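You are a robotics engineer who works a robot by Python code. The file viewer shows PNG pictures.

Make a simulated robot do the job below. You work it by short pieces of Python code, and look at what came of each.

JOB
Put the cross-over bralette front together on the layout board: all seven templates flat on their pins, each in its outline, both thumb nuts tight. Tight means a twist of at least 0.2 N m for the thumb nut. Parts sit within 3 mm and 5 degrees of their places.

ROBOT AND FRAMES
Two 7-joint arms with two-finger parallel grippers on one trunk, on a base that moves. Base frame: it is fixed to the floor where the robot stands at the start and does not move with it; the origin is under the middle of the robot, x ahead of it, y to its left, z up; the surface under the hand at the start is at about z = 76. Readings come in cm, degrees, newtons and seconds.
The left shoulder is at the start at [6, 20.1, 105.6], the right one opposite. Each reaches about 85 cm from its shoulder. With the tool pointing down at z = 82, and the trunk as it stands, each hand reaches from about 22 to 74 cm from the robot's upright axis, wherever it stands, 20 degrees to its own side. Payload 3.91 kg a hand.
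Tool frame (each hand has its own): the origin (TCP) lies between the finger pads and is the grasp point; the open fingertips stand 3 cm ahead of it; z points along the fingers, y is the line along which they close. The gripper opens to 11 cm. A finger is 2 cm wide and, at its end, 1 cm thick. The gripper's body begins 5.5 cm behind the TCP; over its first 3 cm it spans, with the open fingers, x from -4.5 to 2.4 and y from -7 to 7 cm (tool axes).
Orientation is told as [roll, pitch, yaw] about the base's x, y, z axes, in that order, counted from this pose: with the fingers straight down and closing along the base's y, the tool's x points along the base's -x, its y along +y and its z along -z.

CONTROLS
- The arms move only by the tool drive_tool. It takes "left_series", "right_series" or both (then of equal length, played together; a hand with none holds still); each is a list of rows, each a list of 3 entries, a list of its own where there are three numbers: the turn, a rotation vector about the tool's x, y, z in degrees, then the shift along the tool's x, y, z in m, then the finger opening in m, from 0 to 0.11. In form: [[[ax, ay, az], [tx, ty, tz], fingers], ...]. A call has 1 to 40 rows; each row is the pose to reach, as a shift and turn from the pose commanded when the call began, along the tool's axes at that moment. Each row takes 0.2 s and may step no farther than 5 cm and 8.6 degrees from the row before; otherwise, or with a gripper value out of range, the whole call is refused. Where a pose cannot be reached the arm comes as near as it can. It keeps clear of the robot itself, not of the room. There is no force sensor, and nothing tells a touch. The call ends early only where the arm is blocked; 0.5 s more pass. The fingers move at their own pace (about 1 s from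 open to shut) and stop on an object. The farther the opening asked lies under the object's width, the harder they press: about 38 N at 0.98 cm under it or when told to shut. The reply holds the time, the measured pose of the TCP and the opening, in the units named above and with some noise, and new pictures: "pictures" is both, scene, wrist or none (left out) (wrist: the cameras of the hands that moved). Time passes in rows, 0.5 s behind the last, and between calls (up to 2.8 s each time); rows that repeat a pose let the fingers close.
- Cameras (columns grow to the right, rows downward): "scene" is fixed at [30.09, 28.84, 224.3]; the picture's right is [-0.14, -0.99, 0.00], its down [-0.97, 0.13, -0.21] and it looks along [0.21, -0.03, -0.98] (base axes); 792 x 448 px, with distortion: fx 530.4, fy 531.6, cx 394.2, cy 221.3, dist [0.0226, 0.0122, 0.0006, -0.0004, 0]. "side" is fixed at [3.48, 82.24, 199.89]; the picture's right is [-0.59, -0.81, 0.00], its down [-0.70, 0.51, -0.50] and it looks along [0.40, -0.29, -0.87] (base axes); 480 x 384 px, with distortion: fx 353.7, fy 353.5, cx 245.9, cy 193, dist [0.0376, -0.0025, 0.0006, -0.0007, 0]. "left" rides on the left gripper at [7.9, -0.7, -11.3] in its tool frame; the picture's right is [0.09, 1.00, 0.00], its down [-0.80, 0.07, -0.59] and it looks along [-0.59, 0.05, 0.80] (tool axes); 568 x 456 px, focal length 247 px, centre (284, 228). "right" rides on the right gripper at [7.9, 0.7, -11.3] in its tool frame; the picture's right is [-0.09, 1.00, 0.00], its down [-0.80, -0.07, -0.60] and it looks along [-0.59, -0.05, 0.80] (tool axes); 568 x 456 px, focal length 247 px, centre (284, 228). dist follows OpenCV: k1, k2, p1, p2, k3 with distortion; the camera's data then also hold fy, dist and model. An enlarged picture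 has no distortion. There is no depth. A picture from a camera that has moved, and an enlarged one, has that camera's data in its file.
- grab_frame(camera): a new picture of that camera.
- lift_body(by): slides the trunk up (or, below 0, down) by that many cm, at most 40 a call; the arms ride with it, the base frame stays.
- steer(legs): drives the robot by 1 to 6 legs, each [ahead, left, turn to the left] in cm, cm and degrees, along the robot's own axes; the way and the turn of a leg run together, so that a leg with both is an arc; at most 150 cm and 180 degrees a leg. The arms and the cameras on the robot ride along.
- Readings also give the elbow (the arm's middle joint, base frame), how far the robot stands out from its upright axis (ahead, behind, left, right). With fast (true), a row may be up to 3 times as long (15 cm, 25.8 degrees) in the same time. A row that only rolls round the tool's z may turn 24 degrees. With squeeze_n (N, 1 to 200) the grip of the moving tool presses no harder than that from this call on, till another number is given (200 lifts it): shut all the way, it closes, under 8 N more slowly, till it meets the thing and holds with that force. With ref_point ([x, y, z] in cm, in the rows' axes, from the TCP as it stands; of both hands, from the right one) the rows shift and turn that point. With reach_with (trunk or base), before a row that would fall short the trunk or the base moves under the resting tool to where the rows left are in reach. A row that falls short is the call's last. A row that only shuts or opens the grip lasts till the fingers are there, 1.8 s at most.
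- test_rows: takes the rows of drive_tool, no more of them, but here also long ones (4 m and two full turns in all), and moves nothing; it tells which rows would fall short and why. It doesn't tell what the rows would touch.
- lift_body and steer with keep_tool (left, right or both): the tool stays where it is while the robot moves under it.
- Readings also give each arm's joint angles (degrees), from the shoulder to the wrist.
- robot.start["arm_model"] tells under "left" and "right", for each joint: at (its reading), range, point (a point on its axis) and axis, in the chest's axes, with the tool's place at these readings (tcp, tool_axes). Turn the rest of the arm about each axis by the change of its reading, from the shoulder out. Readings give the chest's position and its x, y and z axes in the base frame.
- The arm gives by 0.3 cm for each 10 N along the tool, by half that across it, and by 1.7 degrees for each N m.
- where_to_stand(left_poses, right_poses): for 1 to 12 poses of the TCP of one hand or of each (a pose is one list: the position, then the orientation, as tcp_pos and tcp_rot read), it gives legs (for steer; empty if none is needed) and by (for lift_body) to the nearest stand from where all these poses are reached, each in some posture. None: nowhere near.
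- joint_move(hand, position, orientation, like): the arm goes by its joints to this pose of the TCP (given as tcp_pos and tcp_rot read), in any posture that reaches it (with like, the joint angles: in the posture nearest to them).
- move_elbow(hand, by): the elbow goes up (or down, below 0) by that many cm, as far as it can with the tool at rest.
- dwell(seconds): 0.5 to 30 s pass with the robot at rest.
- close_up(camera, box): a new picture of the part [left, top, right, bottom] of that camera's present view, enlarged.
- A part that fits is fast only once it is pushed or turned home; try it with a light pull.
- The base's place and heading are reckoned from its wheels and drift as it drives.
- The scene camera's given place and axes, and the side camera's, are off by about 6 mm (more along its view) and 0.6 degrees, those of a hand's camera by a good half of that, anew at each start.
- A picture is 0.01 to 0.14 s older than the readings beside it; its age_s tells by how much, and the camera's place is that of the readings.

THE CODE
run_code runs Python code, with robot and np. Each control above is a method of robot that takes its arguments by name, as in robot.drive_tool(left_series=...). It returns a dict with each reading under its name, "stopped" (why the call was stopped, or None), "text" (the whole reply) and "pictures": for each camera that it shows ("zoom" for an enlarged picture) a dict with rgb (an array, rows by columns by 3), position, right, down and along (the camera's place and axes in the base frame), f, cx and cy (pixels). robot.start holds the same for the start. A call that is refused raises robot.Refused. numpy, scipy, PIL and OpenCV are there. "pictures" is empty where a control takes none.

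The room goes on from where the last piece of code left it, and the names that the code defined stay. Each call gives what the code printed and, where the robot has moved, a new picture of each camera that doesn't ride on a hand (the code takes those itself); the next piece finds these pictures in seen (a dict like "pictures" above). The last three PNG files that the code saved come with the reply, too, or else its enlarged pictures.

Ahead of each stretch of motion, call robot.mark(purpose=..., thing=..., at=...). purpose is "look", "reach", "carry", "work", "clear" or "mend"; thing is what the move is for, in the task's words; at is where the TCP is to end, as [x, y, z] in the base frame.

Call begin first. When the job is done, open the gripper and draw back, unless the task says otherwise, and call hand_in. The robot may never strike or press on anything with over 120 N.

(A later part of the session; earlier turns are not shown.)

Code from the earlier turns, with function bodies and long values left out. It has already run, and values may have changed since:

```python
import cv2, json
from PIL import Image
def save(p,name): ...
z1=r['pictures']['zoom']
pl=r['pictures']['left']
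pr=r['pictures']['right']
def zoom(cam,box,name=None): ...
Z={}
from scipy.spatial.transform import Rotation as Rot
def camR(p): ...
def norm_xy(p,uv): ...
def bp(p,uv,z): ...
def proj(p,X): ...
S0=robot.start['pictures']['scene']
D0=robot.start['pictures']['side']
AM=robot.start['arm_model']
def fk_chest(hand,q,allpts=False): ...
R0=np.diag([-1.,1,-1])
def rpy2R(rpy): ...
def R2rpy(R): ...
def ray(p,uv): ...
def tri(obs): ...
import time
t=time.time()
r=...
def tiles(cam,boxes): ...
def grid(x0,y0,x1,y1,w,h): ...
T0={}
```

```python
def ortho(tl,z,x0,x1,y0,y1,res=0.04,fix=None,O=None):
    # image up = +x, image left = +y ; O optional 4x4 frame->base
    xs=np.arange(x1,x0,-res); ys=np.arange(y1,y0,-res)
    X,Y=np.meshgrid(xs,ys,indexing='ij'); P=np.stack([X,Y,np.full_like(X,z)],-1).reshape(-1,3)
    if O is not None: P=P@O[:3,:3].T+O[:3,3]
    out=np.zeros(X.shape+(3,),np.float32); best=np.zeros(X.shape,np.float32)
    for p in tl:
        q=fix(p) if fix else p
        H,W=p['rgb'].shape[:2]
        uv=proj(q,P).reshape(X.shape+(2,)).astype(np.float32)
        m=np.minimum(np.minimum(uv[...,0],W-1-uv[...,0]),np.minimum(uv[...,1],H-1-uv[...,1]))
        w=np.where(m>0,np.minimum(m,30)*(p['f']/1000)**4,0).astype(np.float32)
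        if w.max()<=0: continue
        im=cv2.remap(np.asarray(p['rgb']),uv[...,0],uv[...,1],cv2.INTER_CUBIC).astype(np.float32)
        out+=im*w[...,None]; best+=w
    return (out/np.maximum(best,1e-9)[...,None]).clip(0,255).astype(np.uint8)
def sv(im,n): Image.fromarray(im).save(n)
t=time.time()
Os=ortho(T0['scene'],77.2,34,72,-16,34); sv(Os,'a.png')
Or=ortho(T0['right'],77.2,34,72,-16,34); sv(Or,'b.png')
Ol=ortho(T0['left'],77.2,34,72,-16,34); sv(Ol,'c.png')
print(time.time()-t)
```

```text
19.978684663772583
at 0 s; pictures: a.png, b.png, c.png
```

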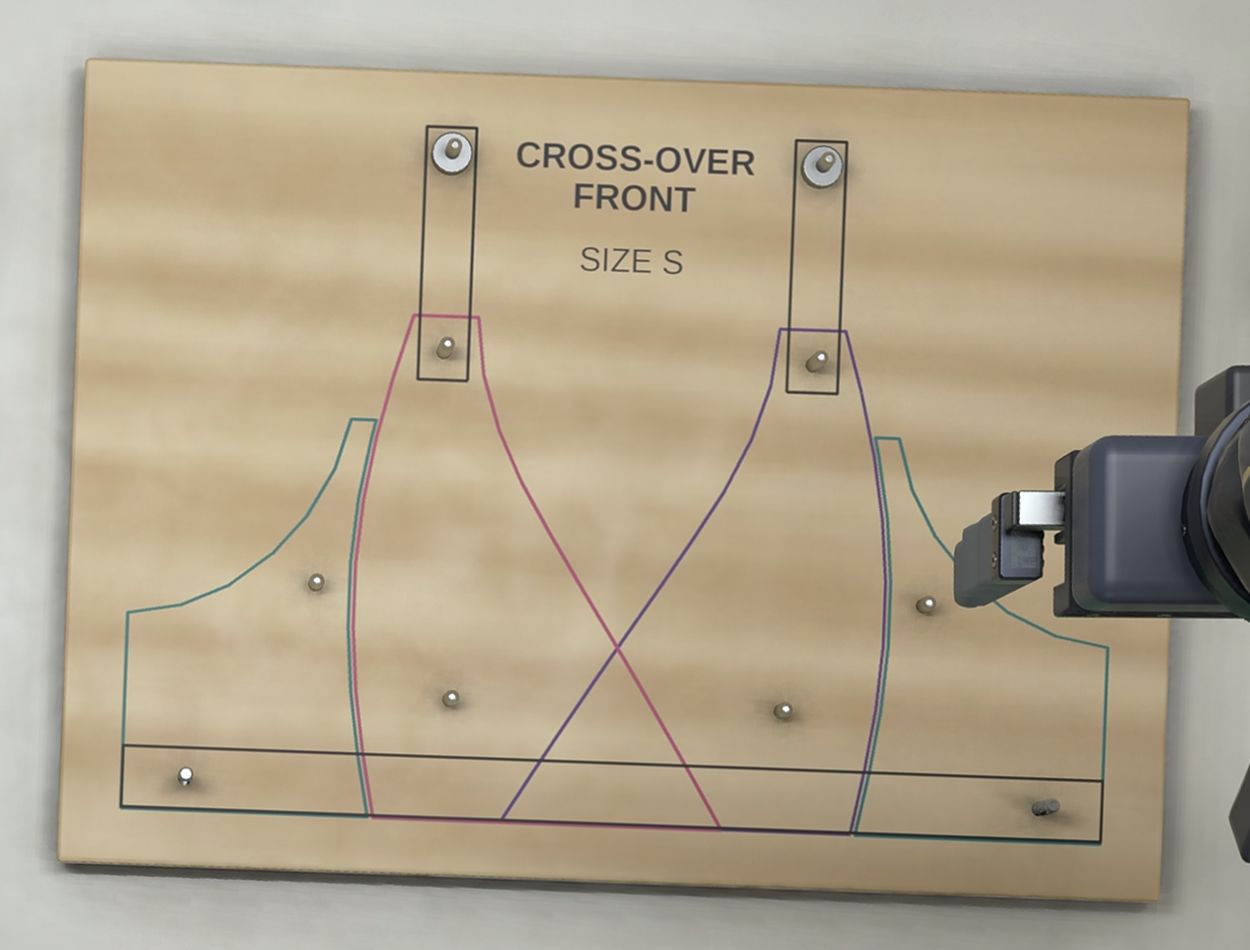

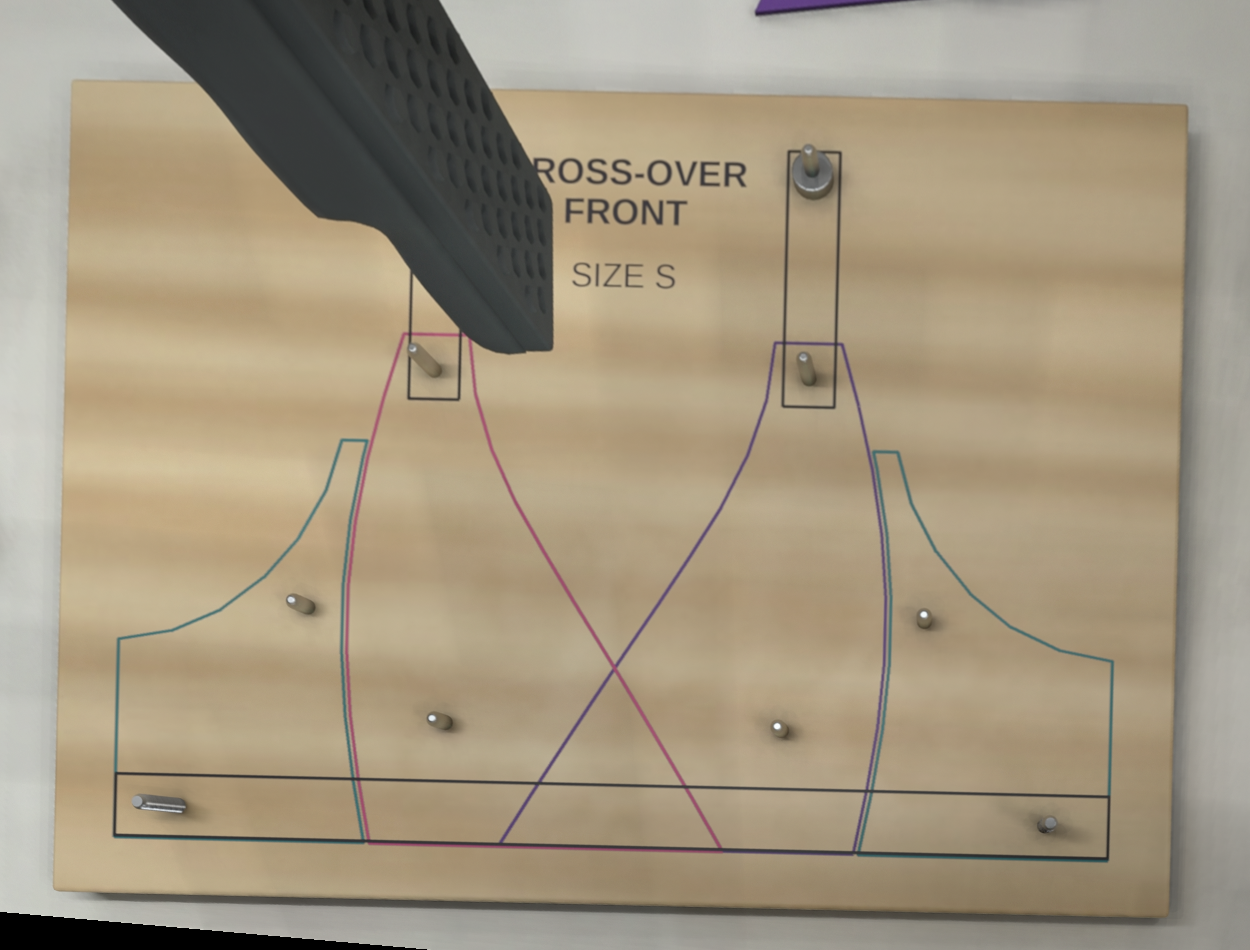

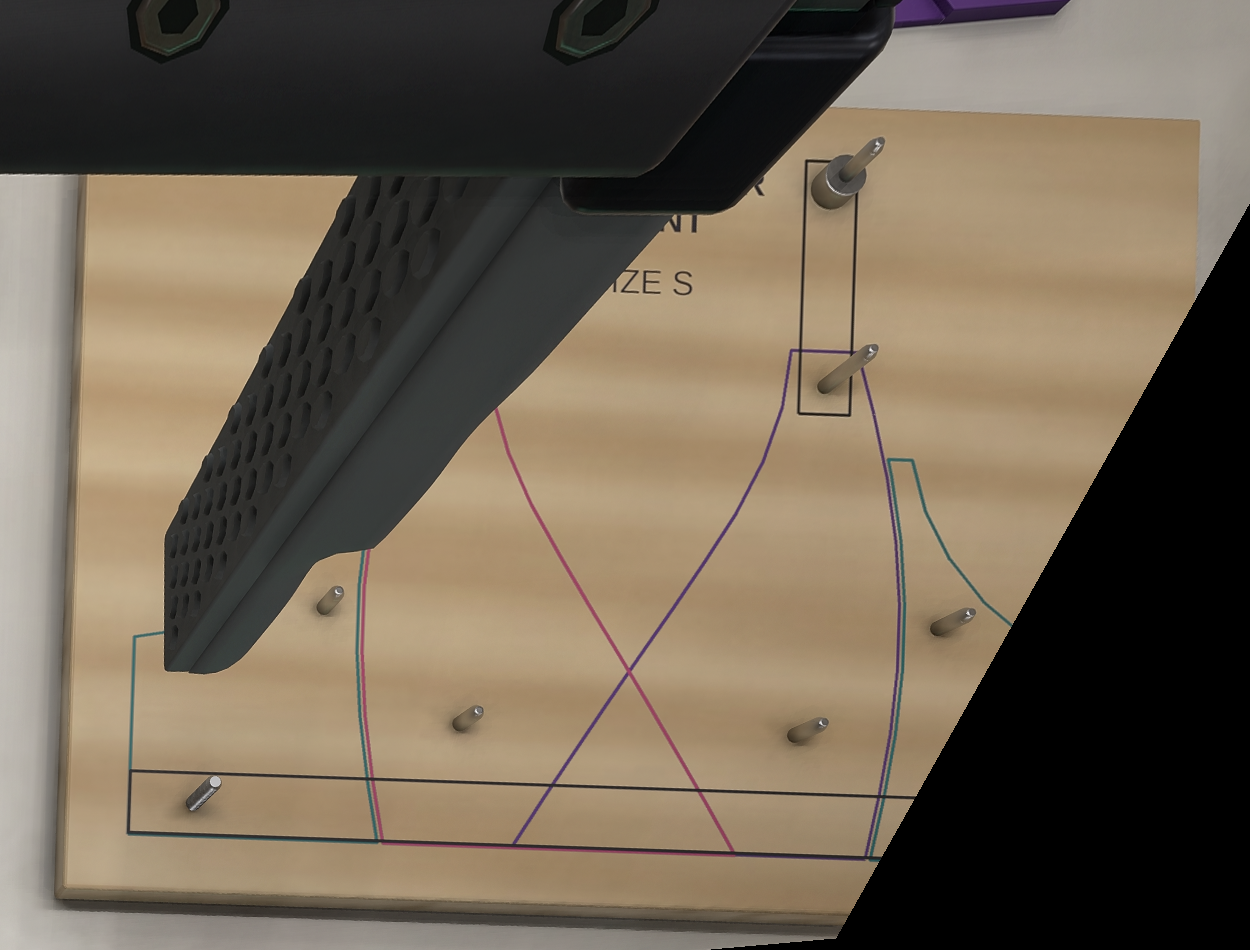

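```python
lib = r'''
import numpy as np, cv2
from scipy.spatial.transform import Rotation as Rot
from scipy.optimize import least_squares
from scipy.ndimage import gaussian_filter1d
def T_(R=np.eye(3),t=(0,0,0)):
    T=np.eye(4);T[:3,:3]=R;T[:3,3]=t;return T
def Tv(v): return T_(Rot.from_rotvec(np.radians(v[3:6])).as_matrix(),v[:3])
def vT(T): return np.r_[T[:3,3],np.degrees(Rot.from_matrix(T[:3,:3]).as_rotvec())]
def Tz(x,y,z,a): return T_(Rot.from_euler('z',a,degrees=True).as_matrix(),(x,y,z))
inv=np.linalg.inv
def ap(T,P): return np.asarray(P,float)@T[:3,:3].T+T[:3,3]
def camT(p):
    R=np.array([p['right'],p['down'],p['along']],float).T
    U,_,Vt=np.linalg.svd(R); return T_(U@Vt,p['position'])
def samp(tl,Pc):
    # colours of camera-frame points Pc (...,3) from the best tile
    sh=Pc.shape[:-1]; P=Pc.reshape(-1,3); n=P[:,:2]/np.maximum(P[:,2:],1e-6)
    out=np.zeros((len(P),3),np.float32); ws=np.zeros(len(P),np.float32)
    for p in tl:
        H,W=p['rgb'].shape[:2]; f=p['f']
        u=n[:,0]*f+p['cx']; v=n[:,1]*f+p['cy']
        m=np.minimum(np.minimum(u,W-1-u),np.minimum(v,H-1-v)); i=np.nonzero(m>1)[0]
        if not len(i): continue
        w=(np.minimum(m[i]-1,25)*(f/1000)**6).astype(np.float32)
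        k=len(i); pad=(-k)%1000
        uu=np.pad(u[i],(0,pad)).astype(np.float32).reshape(-1,1000); vv=np.pad(v[i],(0,pad)).astype(np.float32).reshape(-1,1000)
        c=cv2.remap(np.ascontiguousarray(p['rgb']),uu,vv,cv2.INTER_LINEAR).reshape(-1,3)[:k]
        out[i]+=c*w[:,None]; ws[i]+=w
    out/=np.maximum(ws,1e-20)[:,None]; out[ws==0]=np.nan
    return out.reshape(sh+(3,))
def orth(tl,Tco,z,x0,x1,y0,y1,res=0.04):
    # Tco: object frame -> camera frame. picture up=+x, left=+y
    X,Y=np.meshgrid(np.arange(x1,x0,-res),np.arange(y1,y0,-res),indexing='ij')
    return np.nan_to_num(samp(tl,ap(Tco,np.stack([X,Y,np.full_like(X,z)],-1)))).clip(0,255).astype(np.uint8)
def hit(Toc,n,z):
    # rays n (camera frame) onto plane z of object frame; Toc camera->object
    d=n@Toc[:3,:3].T; o=Toc[:3,3]; return o+d*((z-o[2])/d[:,2])[:,None]
def ridge(tl,Tco,V,segs,w=0.3,step=0.4,end=0.3,z=0.0):
    # measure printed line centres; returns seg index, ray
    P=[];N=[];I=[]
    for k,(i,j) in enumerate(segs):
        a,b=V[i],V[j];L=np.linalg.norm(b-a);t=(b-a)/L
        if L<2*end: continue
        for s in np.linspace(end,L-end,max(2,int(L/step))): P.append(a+t*s);N.append([-t[1],t[0]]);I.append(k)
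    P=np.array(P);N=np.array(N);I=np.array(I);Tn=np.c_[N[:,1],-N[:,0]]
    o=np.arange(-w-0.16,w+0.1601,0.01); tt=np.linspace(-0.1,0.1,5)
    G=P[:,None,None]+N[:,None,None]*o[None,:,None,None]+Tn[:,None,None]*tt[None,None,:,None]
    C=samp(tl,ap(Tco,np.concatenate([G,np.full(G.shape[:-1]+(1,),z)],-1))).mean(2)
    g=C[...,0]*0.4+C[...,1]*0.6
    keep=[];off=[]
    for k in range(len(P)):
        y=g[k]
        if np.isnan(y).any(): continue
        ys=gaussian_filter1d(y,2.5); sc=np.minimum(ys[:-30],ys[30:])-ys[15:-15]; m=np.argmax(sc)+15
        l,r=ys[m-15],ys[m+15]
        if sc[m-15]<0.13*max(l,r) or abs(l-r)>0.12*max(l,r) or min(l,r)<60: continue
        cl,cr=C[k,m-15],C[k,m+15]
        if min(cl[0]-cl[2],cr[0]-cr[2])<20 or cl[1]<cl[2] or cr[1]<cr[2]: continue
        d=np.linspace(l,r,31)-y[m-15:m+16]; d=np.maximum(d-0.25*d.max(),0)
        keep.append(k);off.append((d*o[m-15:m+16]).sum()/d.sum())
    keep=np.array(keep,int);Q=P[keep]+N[keep]*np.array(off)[:,None]
    n=ap(Tco,np.c_[Q,np.full(len(Q),z)]); return I[keep],n/n[:,2:]
def line_res(Toc,V,segs,I,n,z=0.0):
    Q=hit(Toc,n,z)[:,:2]; S=np.array(segs)[I]; a=V[S[:,0]];b=V[S[:,1]];t=b-a;t/=np.linalg.norm(t,axis=1)[:,None]
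    return (Q-a)[:,1]*t[:,0]-(Q-a)[:,0]*t[:,1]
'''
open('lib.py','w').write(lib); exec(lib)
def px2w(c,r): return np.array([72-0.04*r,34-0.04*c,77.2])
c0=(px2w(121,807)+px2w(1101,842)+px2w(1103,781)+px2w(123,745))/4
dd=px2w(123,745)-px2w(1103,781); ang=np.degrees(np.arctan2(dd[1],dd[0]))-90
TB0=Tz(*c0,ang); print(c0,ang,np.linalg.norm(dd))
Ob=orth(T0['scene'],inv(camT(S0))@TB0,0,-4,30,-23,23,0.03); sv(Ob,'a.png'); print(Ob.shape)
```

```text
[40.25  9.52 77.2 ] -2.1037969468510767 39.226440062794374
(1134, 1534, 3)
at 0 s; pictures: a.png
```

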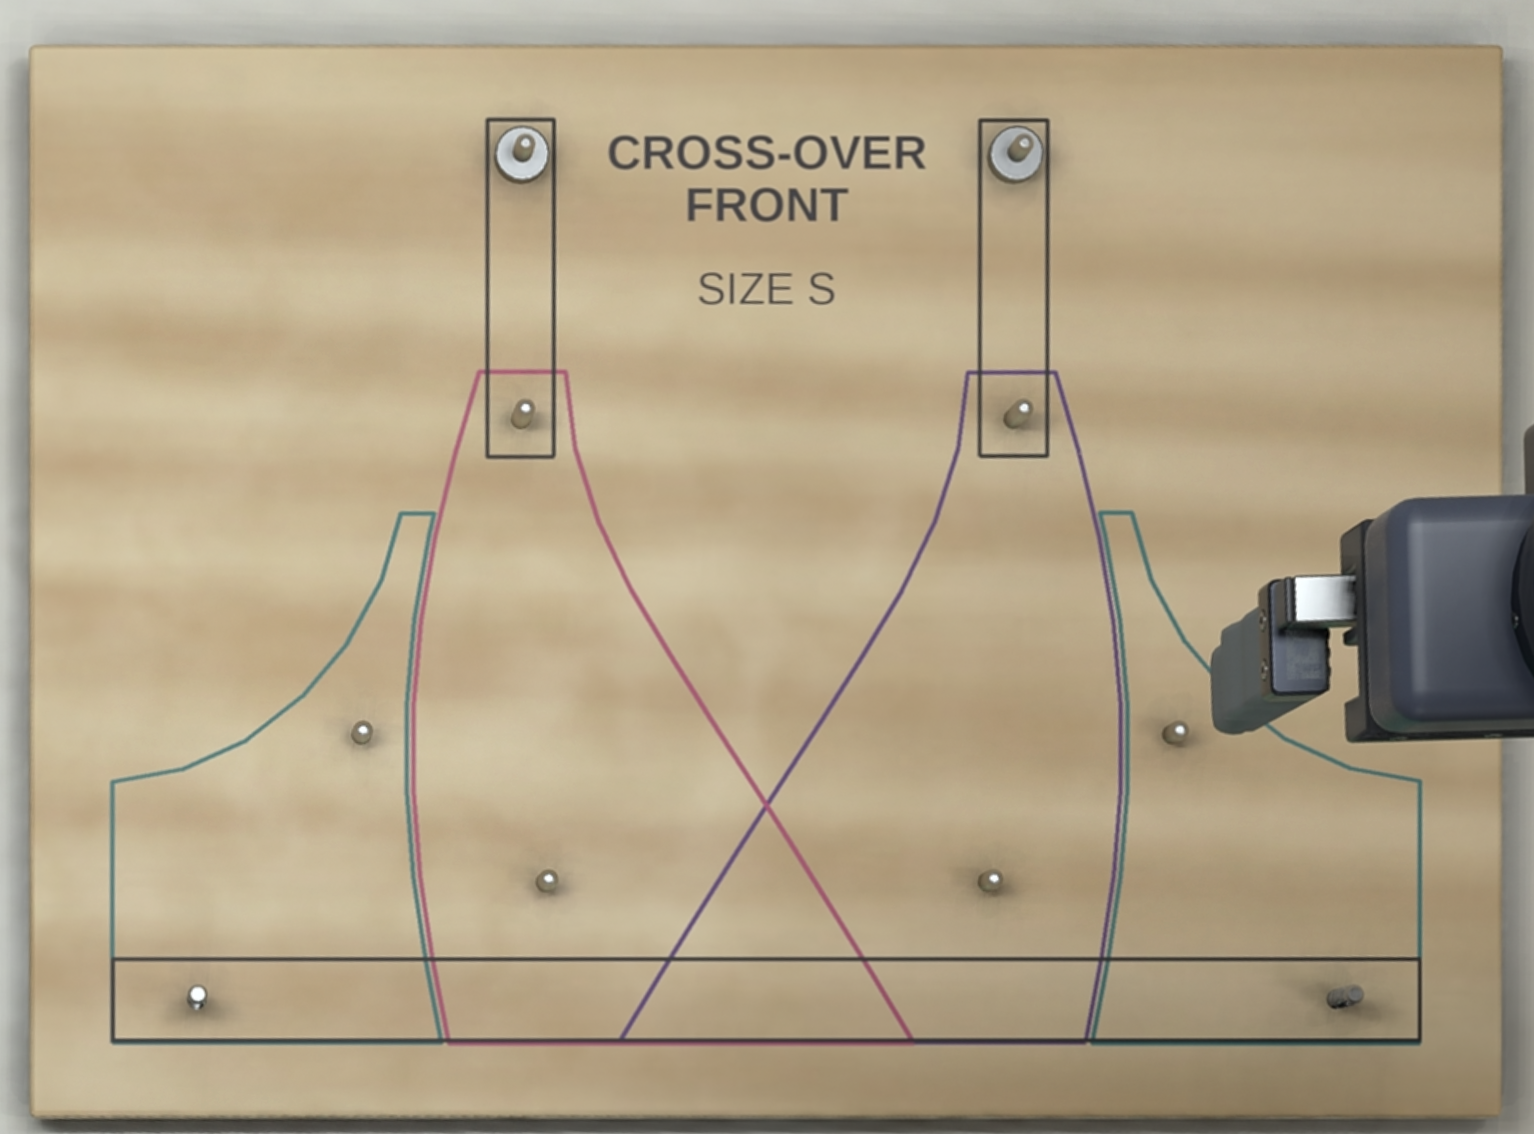

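```python
def pb(c,r): return [30-0.03*r,23-0.03*c]
half=[pb(113,959),pb(113,1040), #0,1 band
 pb(487,119),pb(554,119),pb(554,457),pb(487,457), #2-5 strap
 pb(437,534),pb(456,452),pb(480,371),pb(566,371),pb(575,447),pb(598,520),pb(631,591),pb(672,660),pb(766,804),pb(912,1040), #6-15 cup
 pb(113,781),pb(184,769),pb(247,740),pb(303,696),pb(348,643),pb(382,580),pb(401,513),pb(434,513)] #16-23 wing
half=np.array(half); nh=len(half)
def fullV(h): return np.vstack([h,h*[1,-1]])
sh=[(0,1),(2,3),(3,4),(4,5),(5,2),(7,8),(8,9),(9,10),(10,11),(11,12),(12,13),(13,14),(14,15),(0,16),(16,17),(17,18),(18,19),(19,20),(20,21),(21,22),(22,23)]
SEG=sh+[(i+nh,j+nh) for i,j in sh]+[(0,nh)]
def init_from(pts_px,z=77.2):
    # rough 2D rigid/similarity from ortho px
    A=np.array([ap(inv(TB0),px2w(*a)) for a,b in pts_px]); return A
views={}
def pnp_init(p,pairs):
    # pairs: (board xy, world pt on z=77.2 as seen by nominal camera)
    X=np.array([[*b,0] for b,w in pairs]); Wd=np.array([w for b,w in pairs]); n=ap(inv(camT(p)),Wd); n/=n[:,2:]
    Toc=inv(TB0)@camT(p)
    f=lambda v: np.r_[(hit(Toc@Tv(v),n,0)-X)[:,:2].ravel()/0.03,v/1.0]
    return Toc@Tv(least_squares(f,np.zeros(6)).x)
V=fullV(half)
views['scene']=inv(TB0)@camT(S0)
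views['right']=pnp_init(pr,[(V[0],px2w(116,773)),(V[nh],px2w(1109,797)),(V[nh+2],px2w(841,152)),(V[22],px2w(342,440)),(V[14],px2w(615,667))])
views['left']=pnp_init(pl,[(V[0],px2w(130,771)),(V[nh+22],px2w(912,460)),(V[nh+3],px2w(806,161)),(V[16],px2w(134,636)),(V[14],px2w(629,671))])
Od=orth(T0['side'],inv(camT(D0))@TB0,0,-4,30,-23,23,0.03); sv(Od,'a.png')
for k in views:
    for it,w in enumerate((0.25,0.12)):
        I,n=ridge(T0[k],inv(views[k]),V,SEG,w=w)
        s=least_squares(lambda v: np.r_[line_res(views[k]@Tv(v),V,SEG,I,n)/0.02,v/1.0],np.zeros(6),loss='soft_l1')
        views[k]=views[k]@Tv(s.x); res=line_res(views[k],V,SEG,I,n)
    print(k,len(I),np.median(abs(res)),res.std())
```

```text
scene 429 0.008149043202290956 0.016753190498880428
right 394 0.005472221766643498 0.01675824154016246
left 270 0.0050693785983415285 0.017209745144796125
at 0 s; pictures: a.png
```

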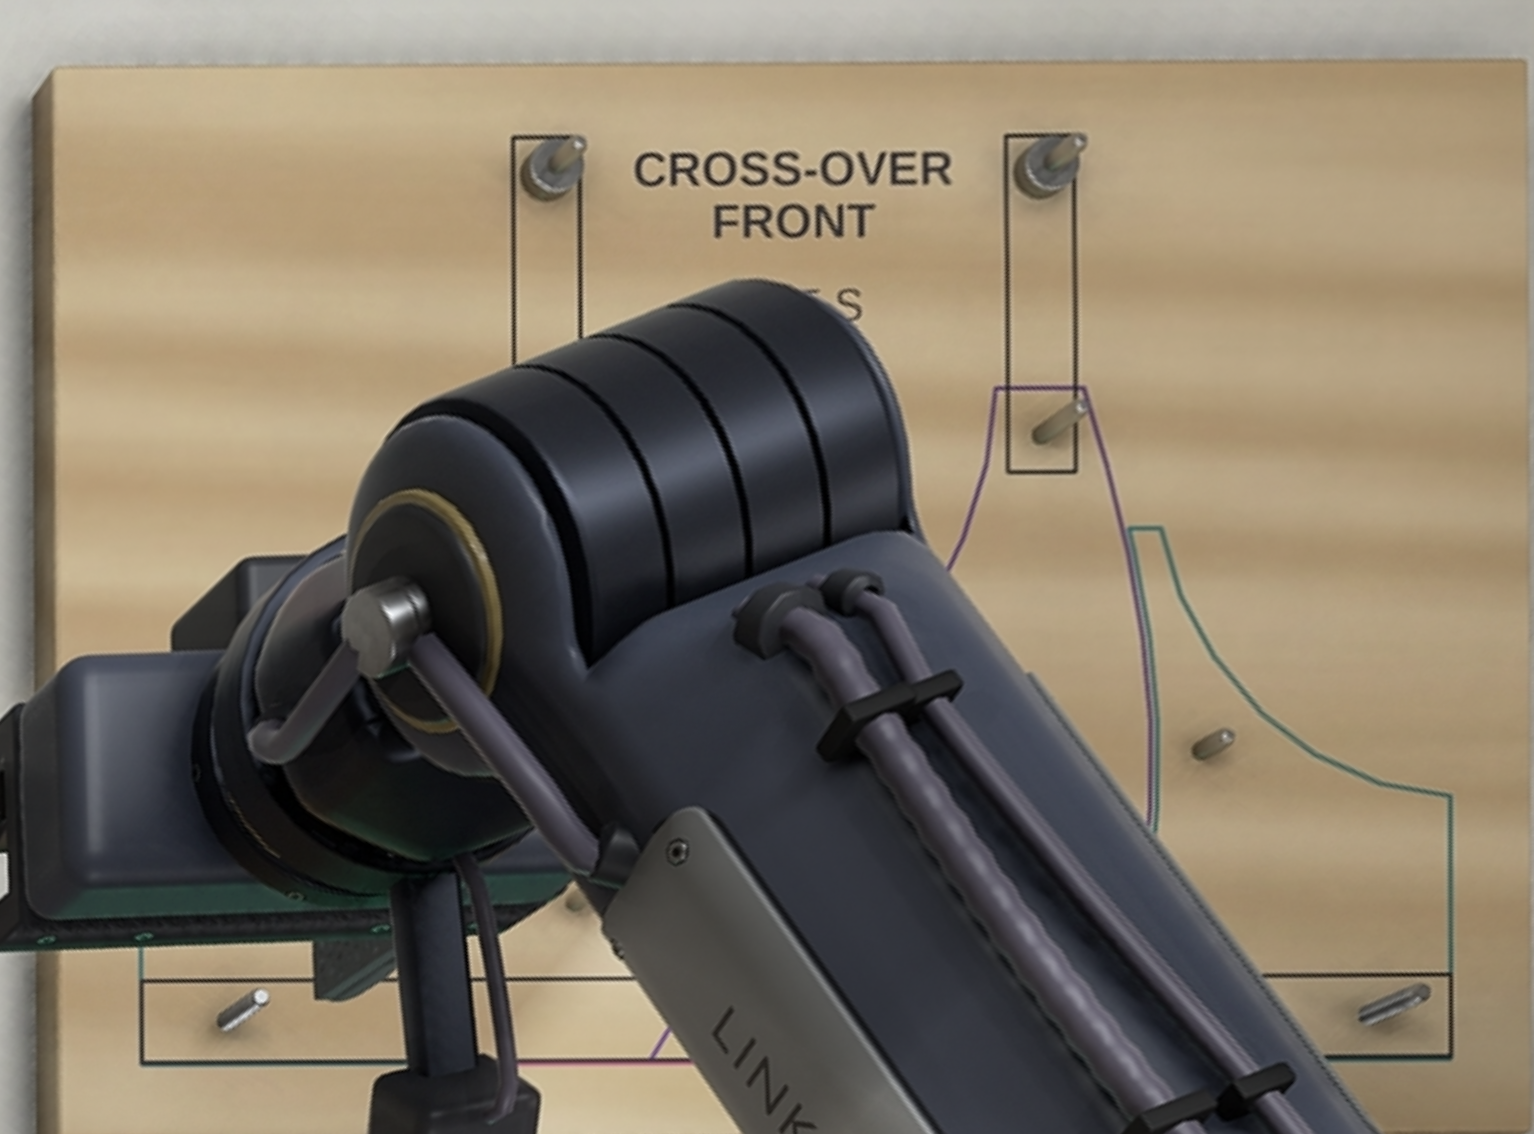

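```python
lib=lib.replace("u=n[:,0]*f+p['cx']; v=n[:,1]*f+p['cy']","u=n[:,0]*f+p['cx']-0.5; v=n[:,1]*f+p['cy']-0.5"); open('lib.py','w').write(lib); exec(lib)
def pbw(c,r): return ap(TB0,[*pb(c,r),0])
views['side']=pnp_init(D0,[(V[0],pbw(142,981)),(V[nh],pbw(1451,973)),(V[nh+2],pbw(1074,134)),(V[2],pbw(513,137)),(V[nh+22],pbw(1161,528))])
NOM={'scene':camT(S0),'side':camT(D0),'left':camT(pl),'right':camT(pr)}
keys=list(NOM)
TB=TB0.copy(); scale=1.0
for it in range(2):
    V=fullV(half)
    M={k:ridge(T0[k],inv(views[k]),V,SEG,w=0.15 if it==0 else 0.08) for k in keys}
    h0=half.copy()
    def unpack(x):
        return {k:views[k]@Tv(x[6*i:6*i+6]) for i,k in enumerate(keys)}, h0+x[24:24+2*nh].reshape(-1,2), TB@Tz(*x[-4:])
    def f(x):
        vw,h,tb=unpack(x); Vv=fullV(h); out=[]
        for k in keys:
            out.append(line_res(vw[k],Vv,SEG,*M[k])/(0.015 if k in('scene','side') else 0.01))
            e=vT(inv(NOM[k])@tb@vw[k]); sg=np.array([.4,.4,.7,.4,.4,.4]) if k in('scene','side') else np.array([.22,.22,.3,.25,.25,.25])
            out.append(e/sg)
        d=h-h0; out.append(d.ravel()/0.3); out.append([(h[0,0]+h[1,0])/0.001,(h[0,0]-h[1,0]-2.45)/0.02,(h[0,1]-h[1,1])/0.001])
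        return np.concatenate(out)
    s=least_squares(f,np.zeros(24+2*nh+4),loss='soft_l1',f_scale=2)
    views,half,TB=unpack(s.x); V=fullV(half)
    for k in keys:
        res=line_res(views[k],V,SEG,*M[k]); print(k,len(res),np.median(abs(res)).round(4),vT(inv(NOM[k])@TB@views[k]))
    print(vT(TB))
print(half)
```

```text
scene 427 0.0049 [ 0.107 -0.176 -0.109 -0.45   0.    -0.423]
side 202 0.0044 [-0.451  0.064  0.098 -0.117  0.112 -0.189]
left 270 0.004 [-0.128  0.032 -0.138 -0.166  0.143 -0.25 ]
right 394 0.0055 [ 0.051 -0.135  0.008  0.032 -0.057  0.349]
[39.278  9.501 78.043  0.     0.    -1.686]
scene 422 0.0044 [ 0.118 -0.116  0.175 -0.453  0.004 -0.416]
side 200 0.0044 [-0.348  0.026  0.369 -0.115  0.115 -0.183]
left 264 0.0036 [-0.182  0.06  -0.172 -0.165  0.138 -0.244]
right 388 0.005 [ 0.132 -0.14  -0.038  0.044 -0.063  0.353]
[39.236  9.543 78.212  0.     0.    -1.692]
[[ 1.226 19.437]
 [-1.226 19.437]
 [26.142  8.329]
 [26.136  6.324]
 [16.163  6.332]
 [16.163  8.332]
 [13.98   9.89 ]
 [16.415  9.236]
 [18.659  8.572]
 [18.656  5.972]
 [16.399  5.693]
 [14.24   5.007]
 [12.181  4.022]
 [ 9.821  2.597]
 [ 4.465 -0.857]
 [-1.198 -4.363]
 [ 6.503 19.444]
 [ 6.886 17.359]
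 [ 7.748 15.451]
 [ 9.009 13.836]
 [10.643 12.453]
 [12.483 11.445]
 [14.481 10.868]
 [14.481  9.98 ]]
at 0 s; pictures: none, as the robot has not moved
```

```python
PIN={'stud':(0,16.95),'wing':(7.85,12.08),'cupl':(3.45,6.58),'cupt':(17.36,7.33),'strap':(24.95,7.33)}
def sideview(tl,Toc,c,hw=1.0,z0=-0.6,z1=3.2,res=0.01):
    # plane through the vertical axis at c, facing the camera
    d=np.array(c[:2])-Toc[:2,3]; d/=np.linalg.norm(d); e=np.array([d[1],-d[0],0])
    U,Zz=np.meshgrid(np.arange(-hw,hw,res),np.arange(z1,z0,-res))
    P=np.array([c[0],c[1],0])+U[...,None]*e+Zz[...,None]*np.array([0,0,1.])
    im=np.nan_to_num(samp(tl,ap(inv(Toc),P))).clip(0,255).astype(np.uint8).copy()
    cv2.line(im,(int(hw/res),0),(int(hw/res),im.shape[0]),(255,0,0),1)
    for z in np.arange(np.ceil(z0*2)/2,z1,0.5):
        y=int(round((z1-z)/res)); cv2.line(im,(0,y),(25,y),(0,0,255),1); cv2.putText(im,'%.1f'%z,(0,y-2),0,0.4,(0,0,255),1)
    return im
rows=[]
for k,lst in (('left',[('stud',1),('wing',1),('wing',-1),('cupl',1),('cupl',-1),('cupt',-1),('strap',-1)]),('right',[('stud',1),('wing',1),('wing',-1),('cupl',1),('cupt',1),('cupt',-1),('strap',-1)])):
    rows.append(np.hstack([sideview(T0[k],views[k],(PIN[n][0],PIN[n][1]*s)) for n,s in lst]))
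sv(np.vstack(rows),'a.png')
ims=[]
for k in ('scene','right'):
    row=[]
    for n in PIN:
        for s in (1,-1):
            a,b=PIN[n][0],PIN[n][1]*s
            im=orth(T0[k],inv(views[k]),0,a-1.2,a+1.2,b-1.2,b+1.2,0.0099)[:240,:240].copy()
            cv2.circle(im,(121,121),30,(255,0,0),1); row.append(im)
    ims+= [np.hstack(row[0::2]),np.hstack(row[1::2])]
sv(np.vstack(ims),'b.png')
```

```text
at 0 s; pictures: a.png, b.png
```

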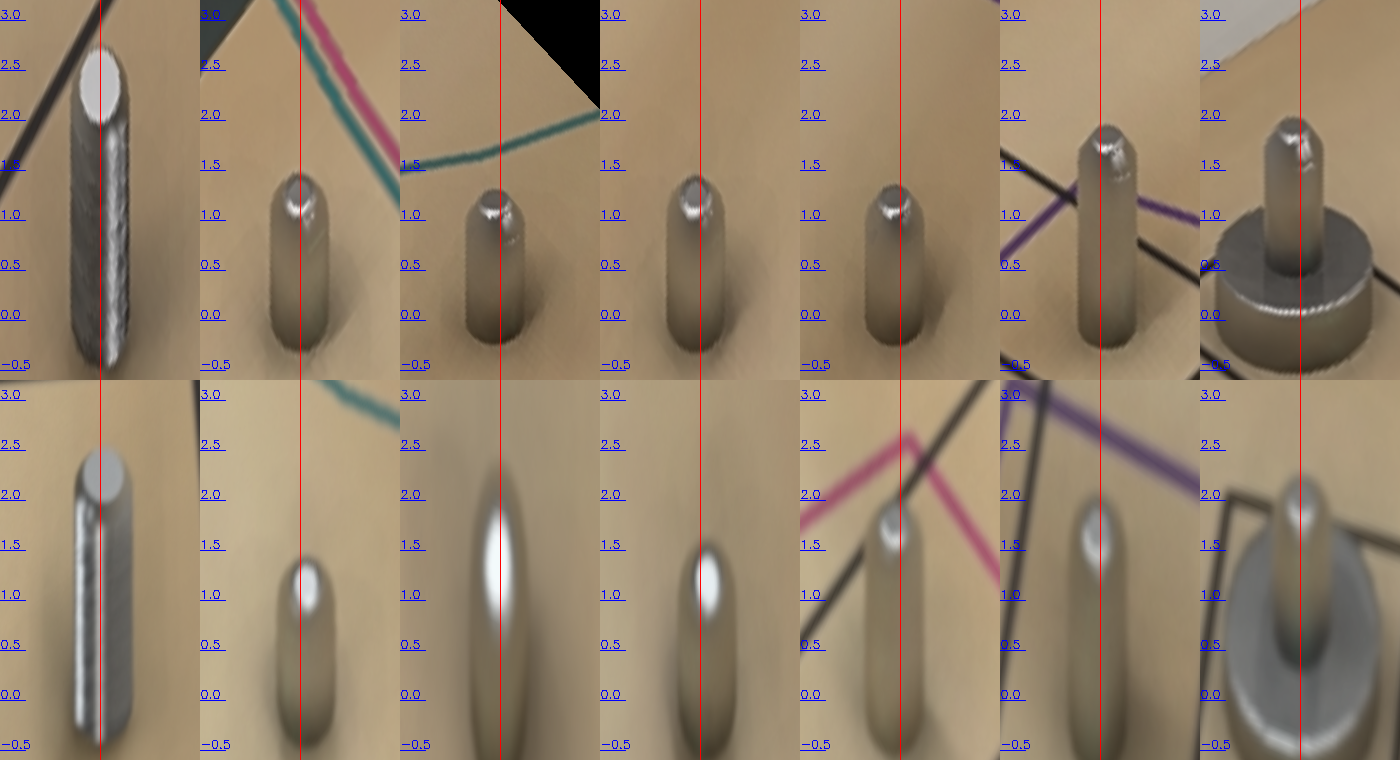

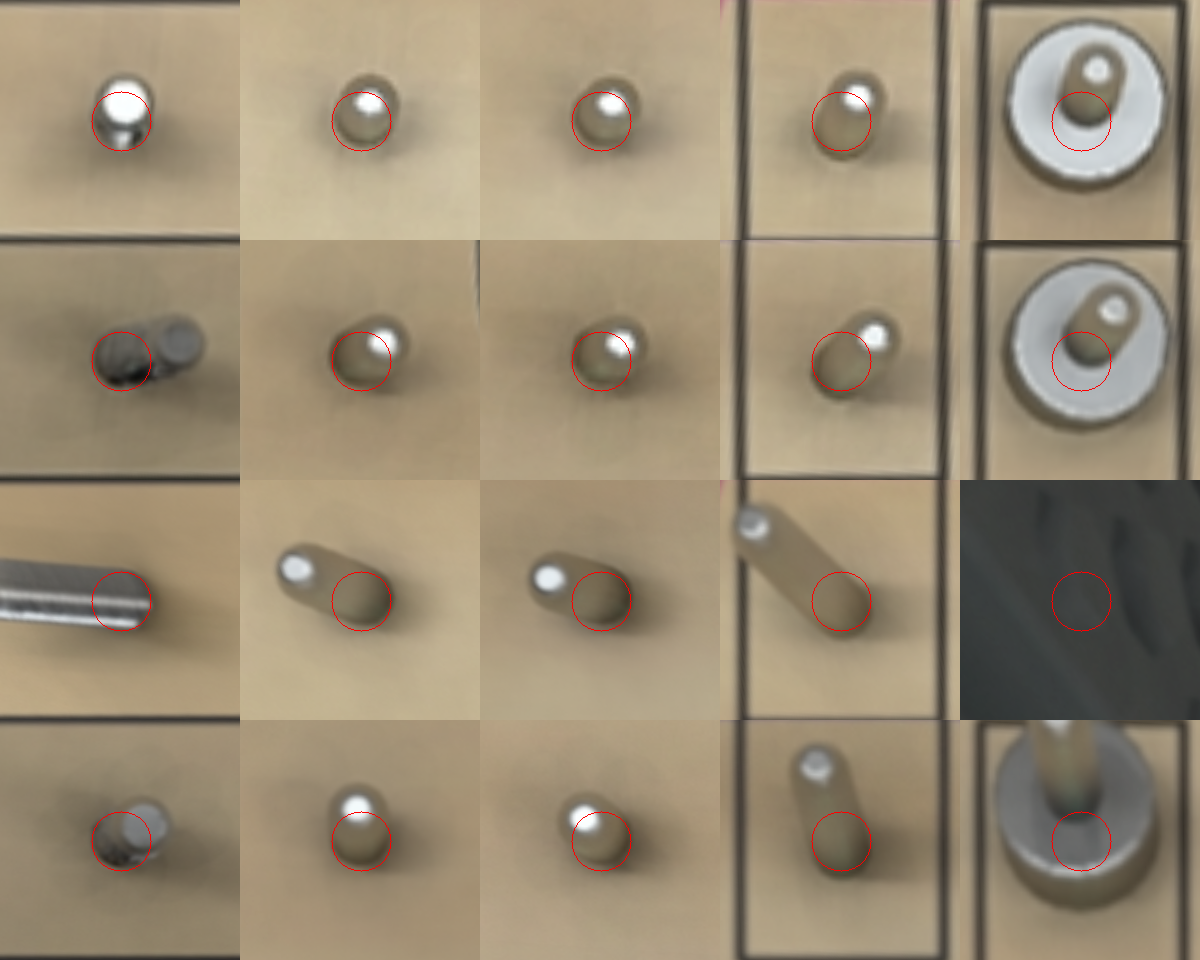

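```python
def lateral(tl,Toc,c,za,zb,r=0.3):
    d=np.array(c[:2])-Toc[:2,3]; d/=np.linalg.norm(d); e=np.array([d[1],-d[0],0])
    u=np.arange(-r-0.25,r+0.2501,0.005)
    U,Zz=np.meshgrid(u,np.linspace(za,zb,25))
    C=samp(tl,ap(inv(Toc),np.array([c[0],c[1],0])+U[...,None]*e+Zz[...,None]*np.array([0,0,1.])))
    if np.isnan(C).any(): return None
    g=np.median(C[...,0]*0.6+C[...,1]*0.4,0); dg=gaussian_filter1d(g,3,order=1)
    l=np.argmin(np.where(abs(u+r)<0.14,dg,0)); rr=np.argmax(np.where(abs(u-r)<0.14,dg,0))
    if dg[l]>-0.25 or dg[rr]<0.25: return None
    return e[:2],(u[l]+u[rr])/2,u[rr]-u[l]
for n,(za,zb) in {'stud':(0.3,1.6),'wing':(0.2,0.7),'cupl':(0.2,0.7),'cupt':(0.2,1.0),'strap':(1.0,1.4)}.items():
    A=[];b=[];ws=[]
    for k in keys:
        for s in (1,-1):
            o=lateral(T0[k],views[k],(PIN[n][0],PIN[n][1]*s),za,zb)
            if o and 0.54<o[2]<0.66: A.append(o[0]*[1,s]);b.append(o[1]);ws.append((k,s,round(o[2],3)))
    A=np.array(A);b=np.array(b); x=least_squares(lambda x:(A@x-b)/0.01,[0,0],loss='soft_l1').x
    PIN[n]=tuple(np.array(PIN[n])+x); print(n,np.array(PIN[n]),A@x-b,ws)
CS={k:TB@views[k] for k in keys}
ims=[orth(T0['scene'],inv(CS['scene']),77.0,72,96,y0,y0+20,0.04) for y0 in (30,5,-14)]
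sv(np.hstack(ims),'a.png')
ims=[orth(T0['side'],inv(CS['side']),77.0,72,96,y0,y0+20,0.04) for y0 in (30,5,-14)]
sv(np.hstack(ims),'b.png')
ims=[orth(T0[k],inv(CS[k]),77.0,32,68,46,96,0.06) for k in ('scene','left')]
sv(np.hstack(ims),'c.png')
```

```text
stud [ 0.04  16.927] [ 0.009 -0.009 -0.006  0.067] [('scene', 1, np.float64(0.59)), ('scene', -1, np.float64(0.58)), ('left', 1, np.float64(0.59)), ('right', -1, np.float64(0.645))]
wing [ 7.896 12.053] [ 0.004 -0.001 -0.004  0.002  0.   ] [('scene', 1, np.float64(0.62)), ('side', -1, np.float64(0.615)), ('left', 1, np.float64(0.6)), ('left', -1, np.float64(0.59)), ('right', 1, np.float64(0.595))]
cupl [3.664 6.324] [-0.  0.] [('side', 1, np.float64(0.58)), ('left', 1, np.float64(0.64))]
cupt [17.249  7.324] [-0.006 -0.01  -0.015 -0.009] [('scene', 1, np.float64(0.62)), ('side', -1, np.float64(0.625)), ('right', 1, np.float64(0.6)), ('right', -1, np.float64(0.605))]
strap [25.03   7.316] [ 0.     0.001 -0.001] [('scene', 1, np.float64(0.585)), ('scene', -1, np.float64(0.59)), ('left', -1, np.float64(0.59))]
at 0 s; pictures: a.png, b.png, c.png
```

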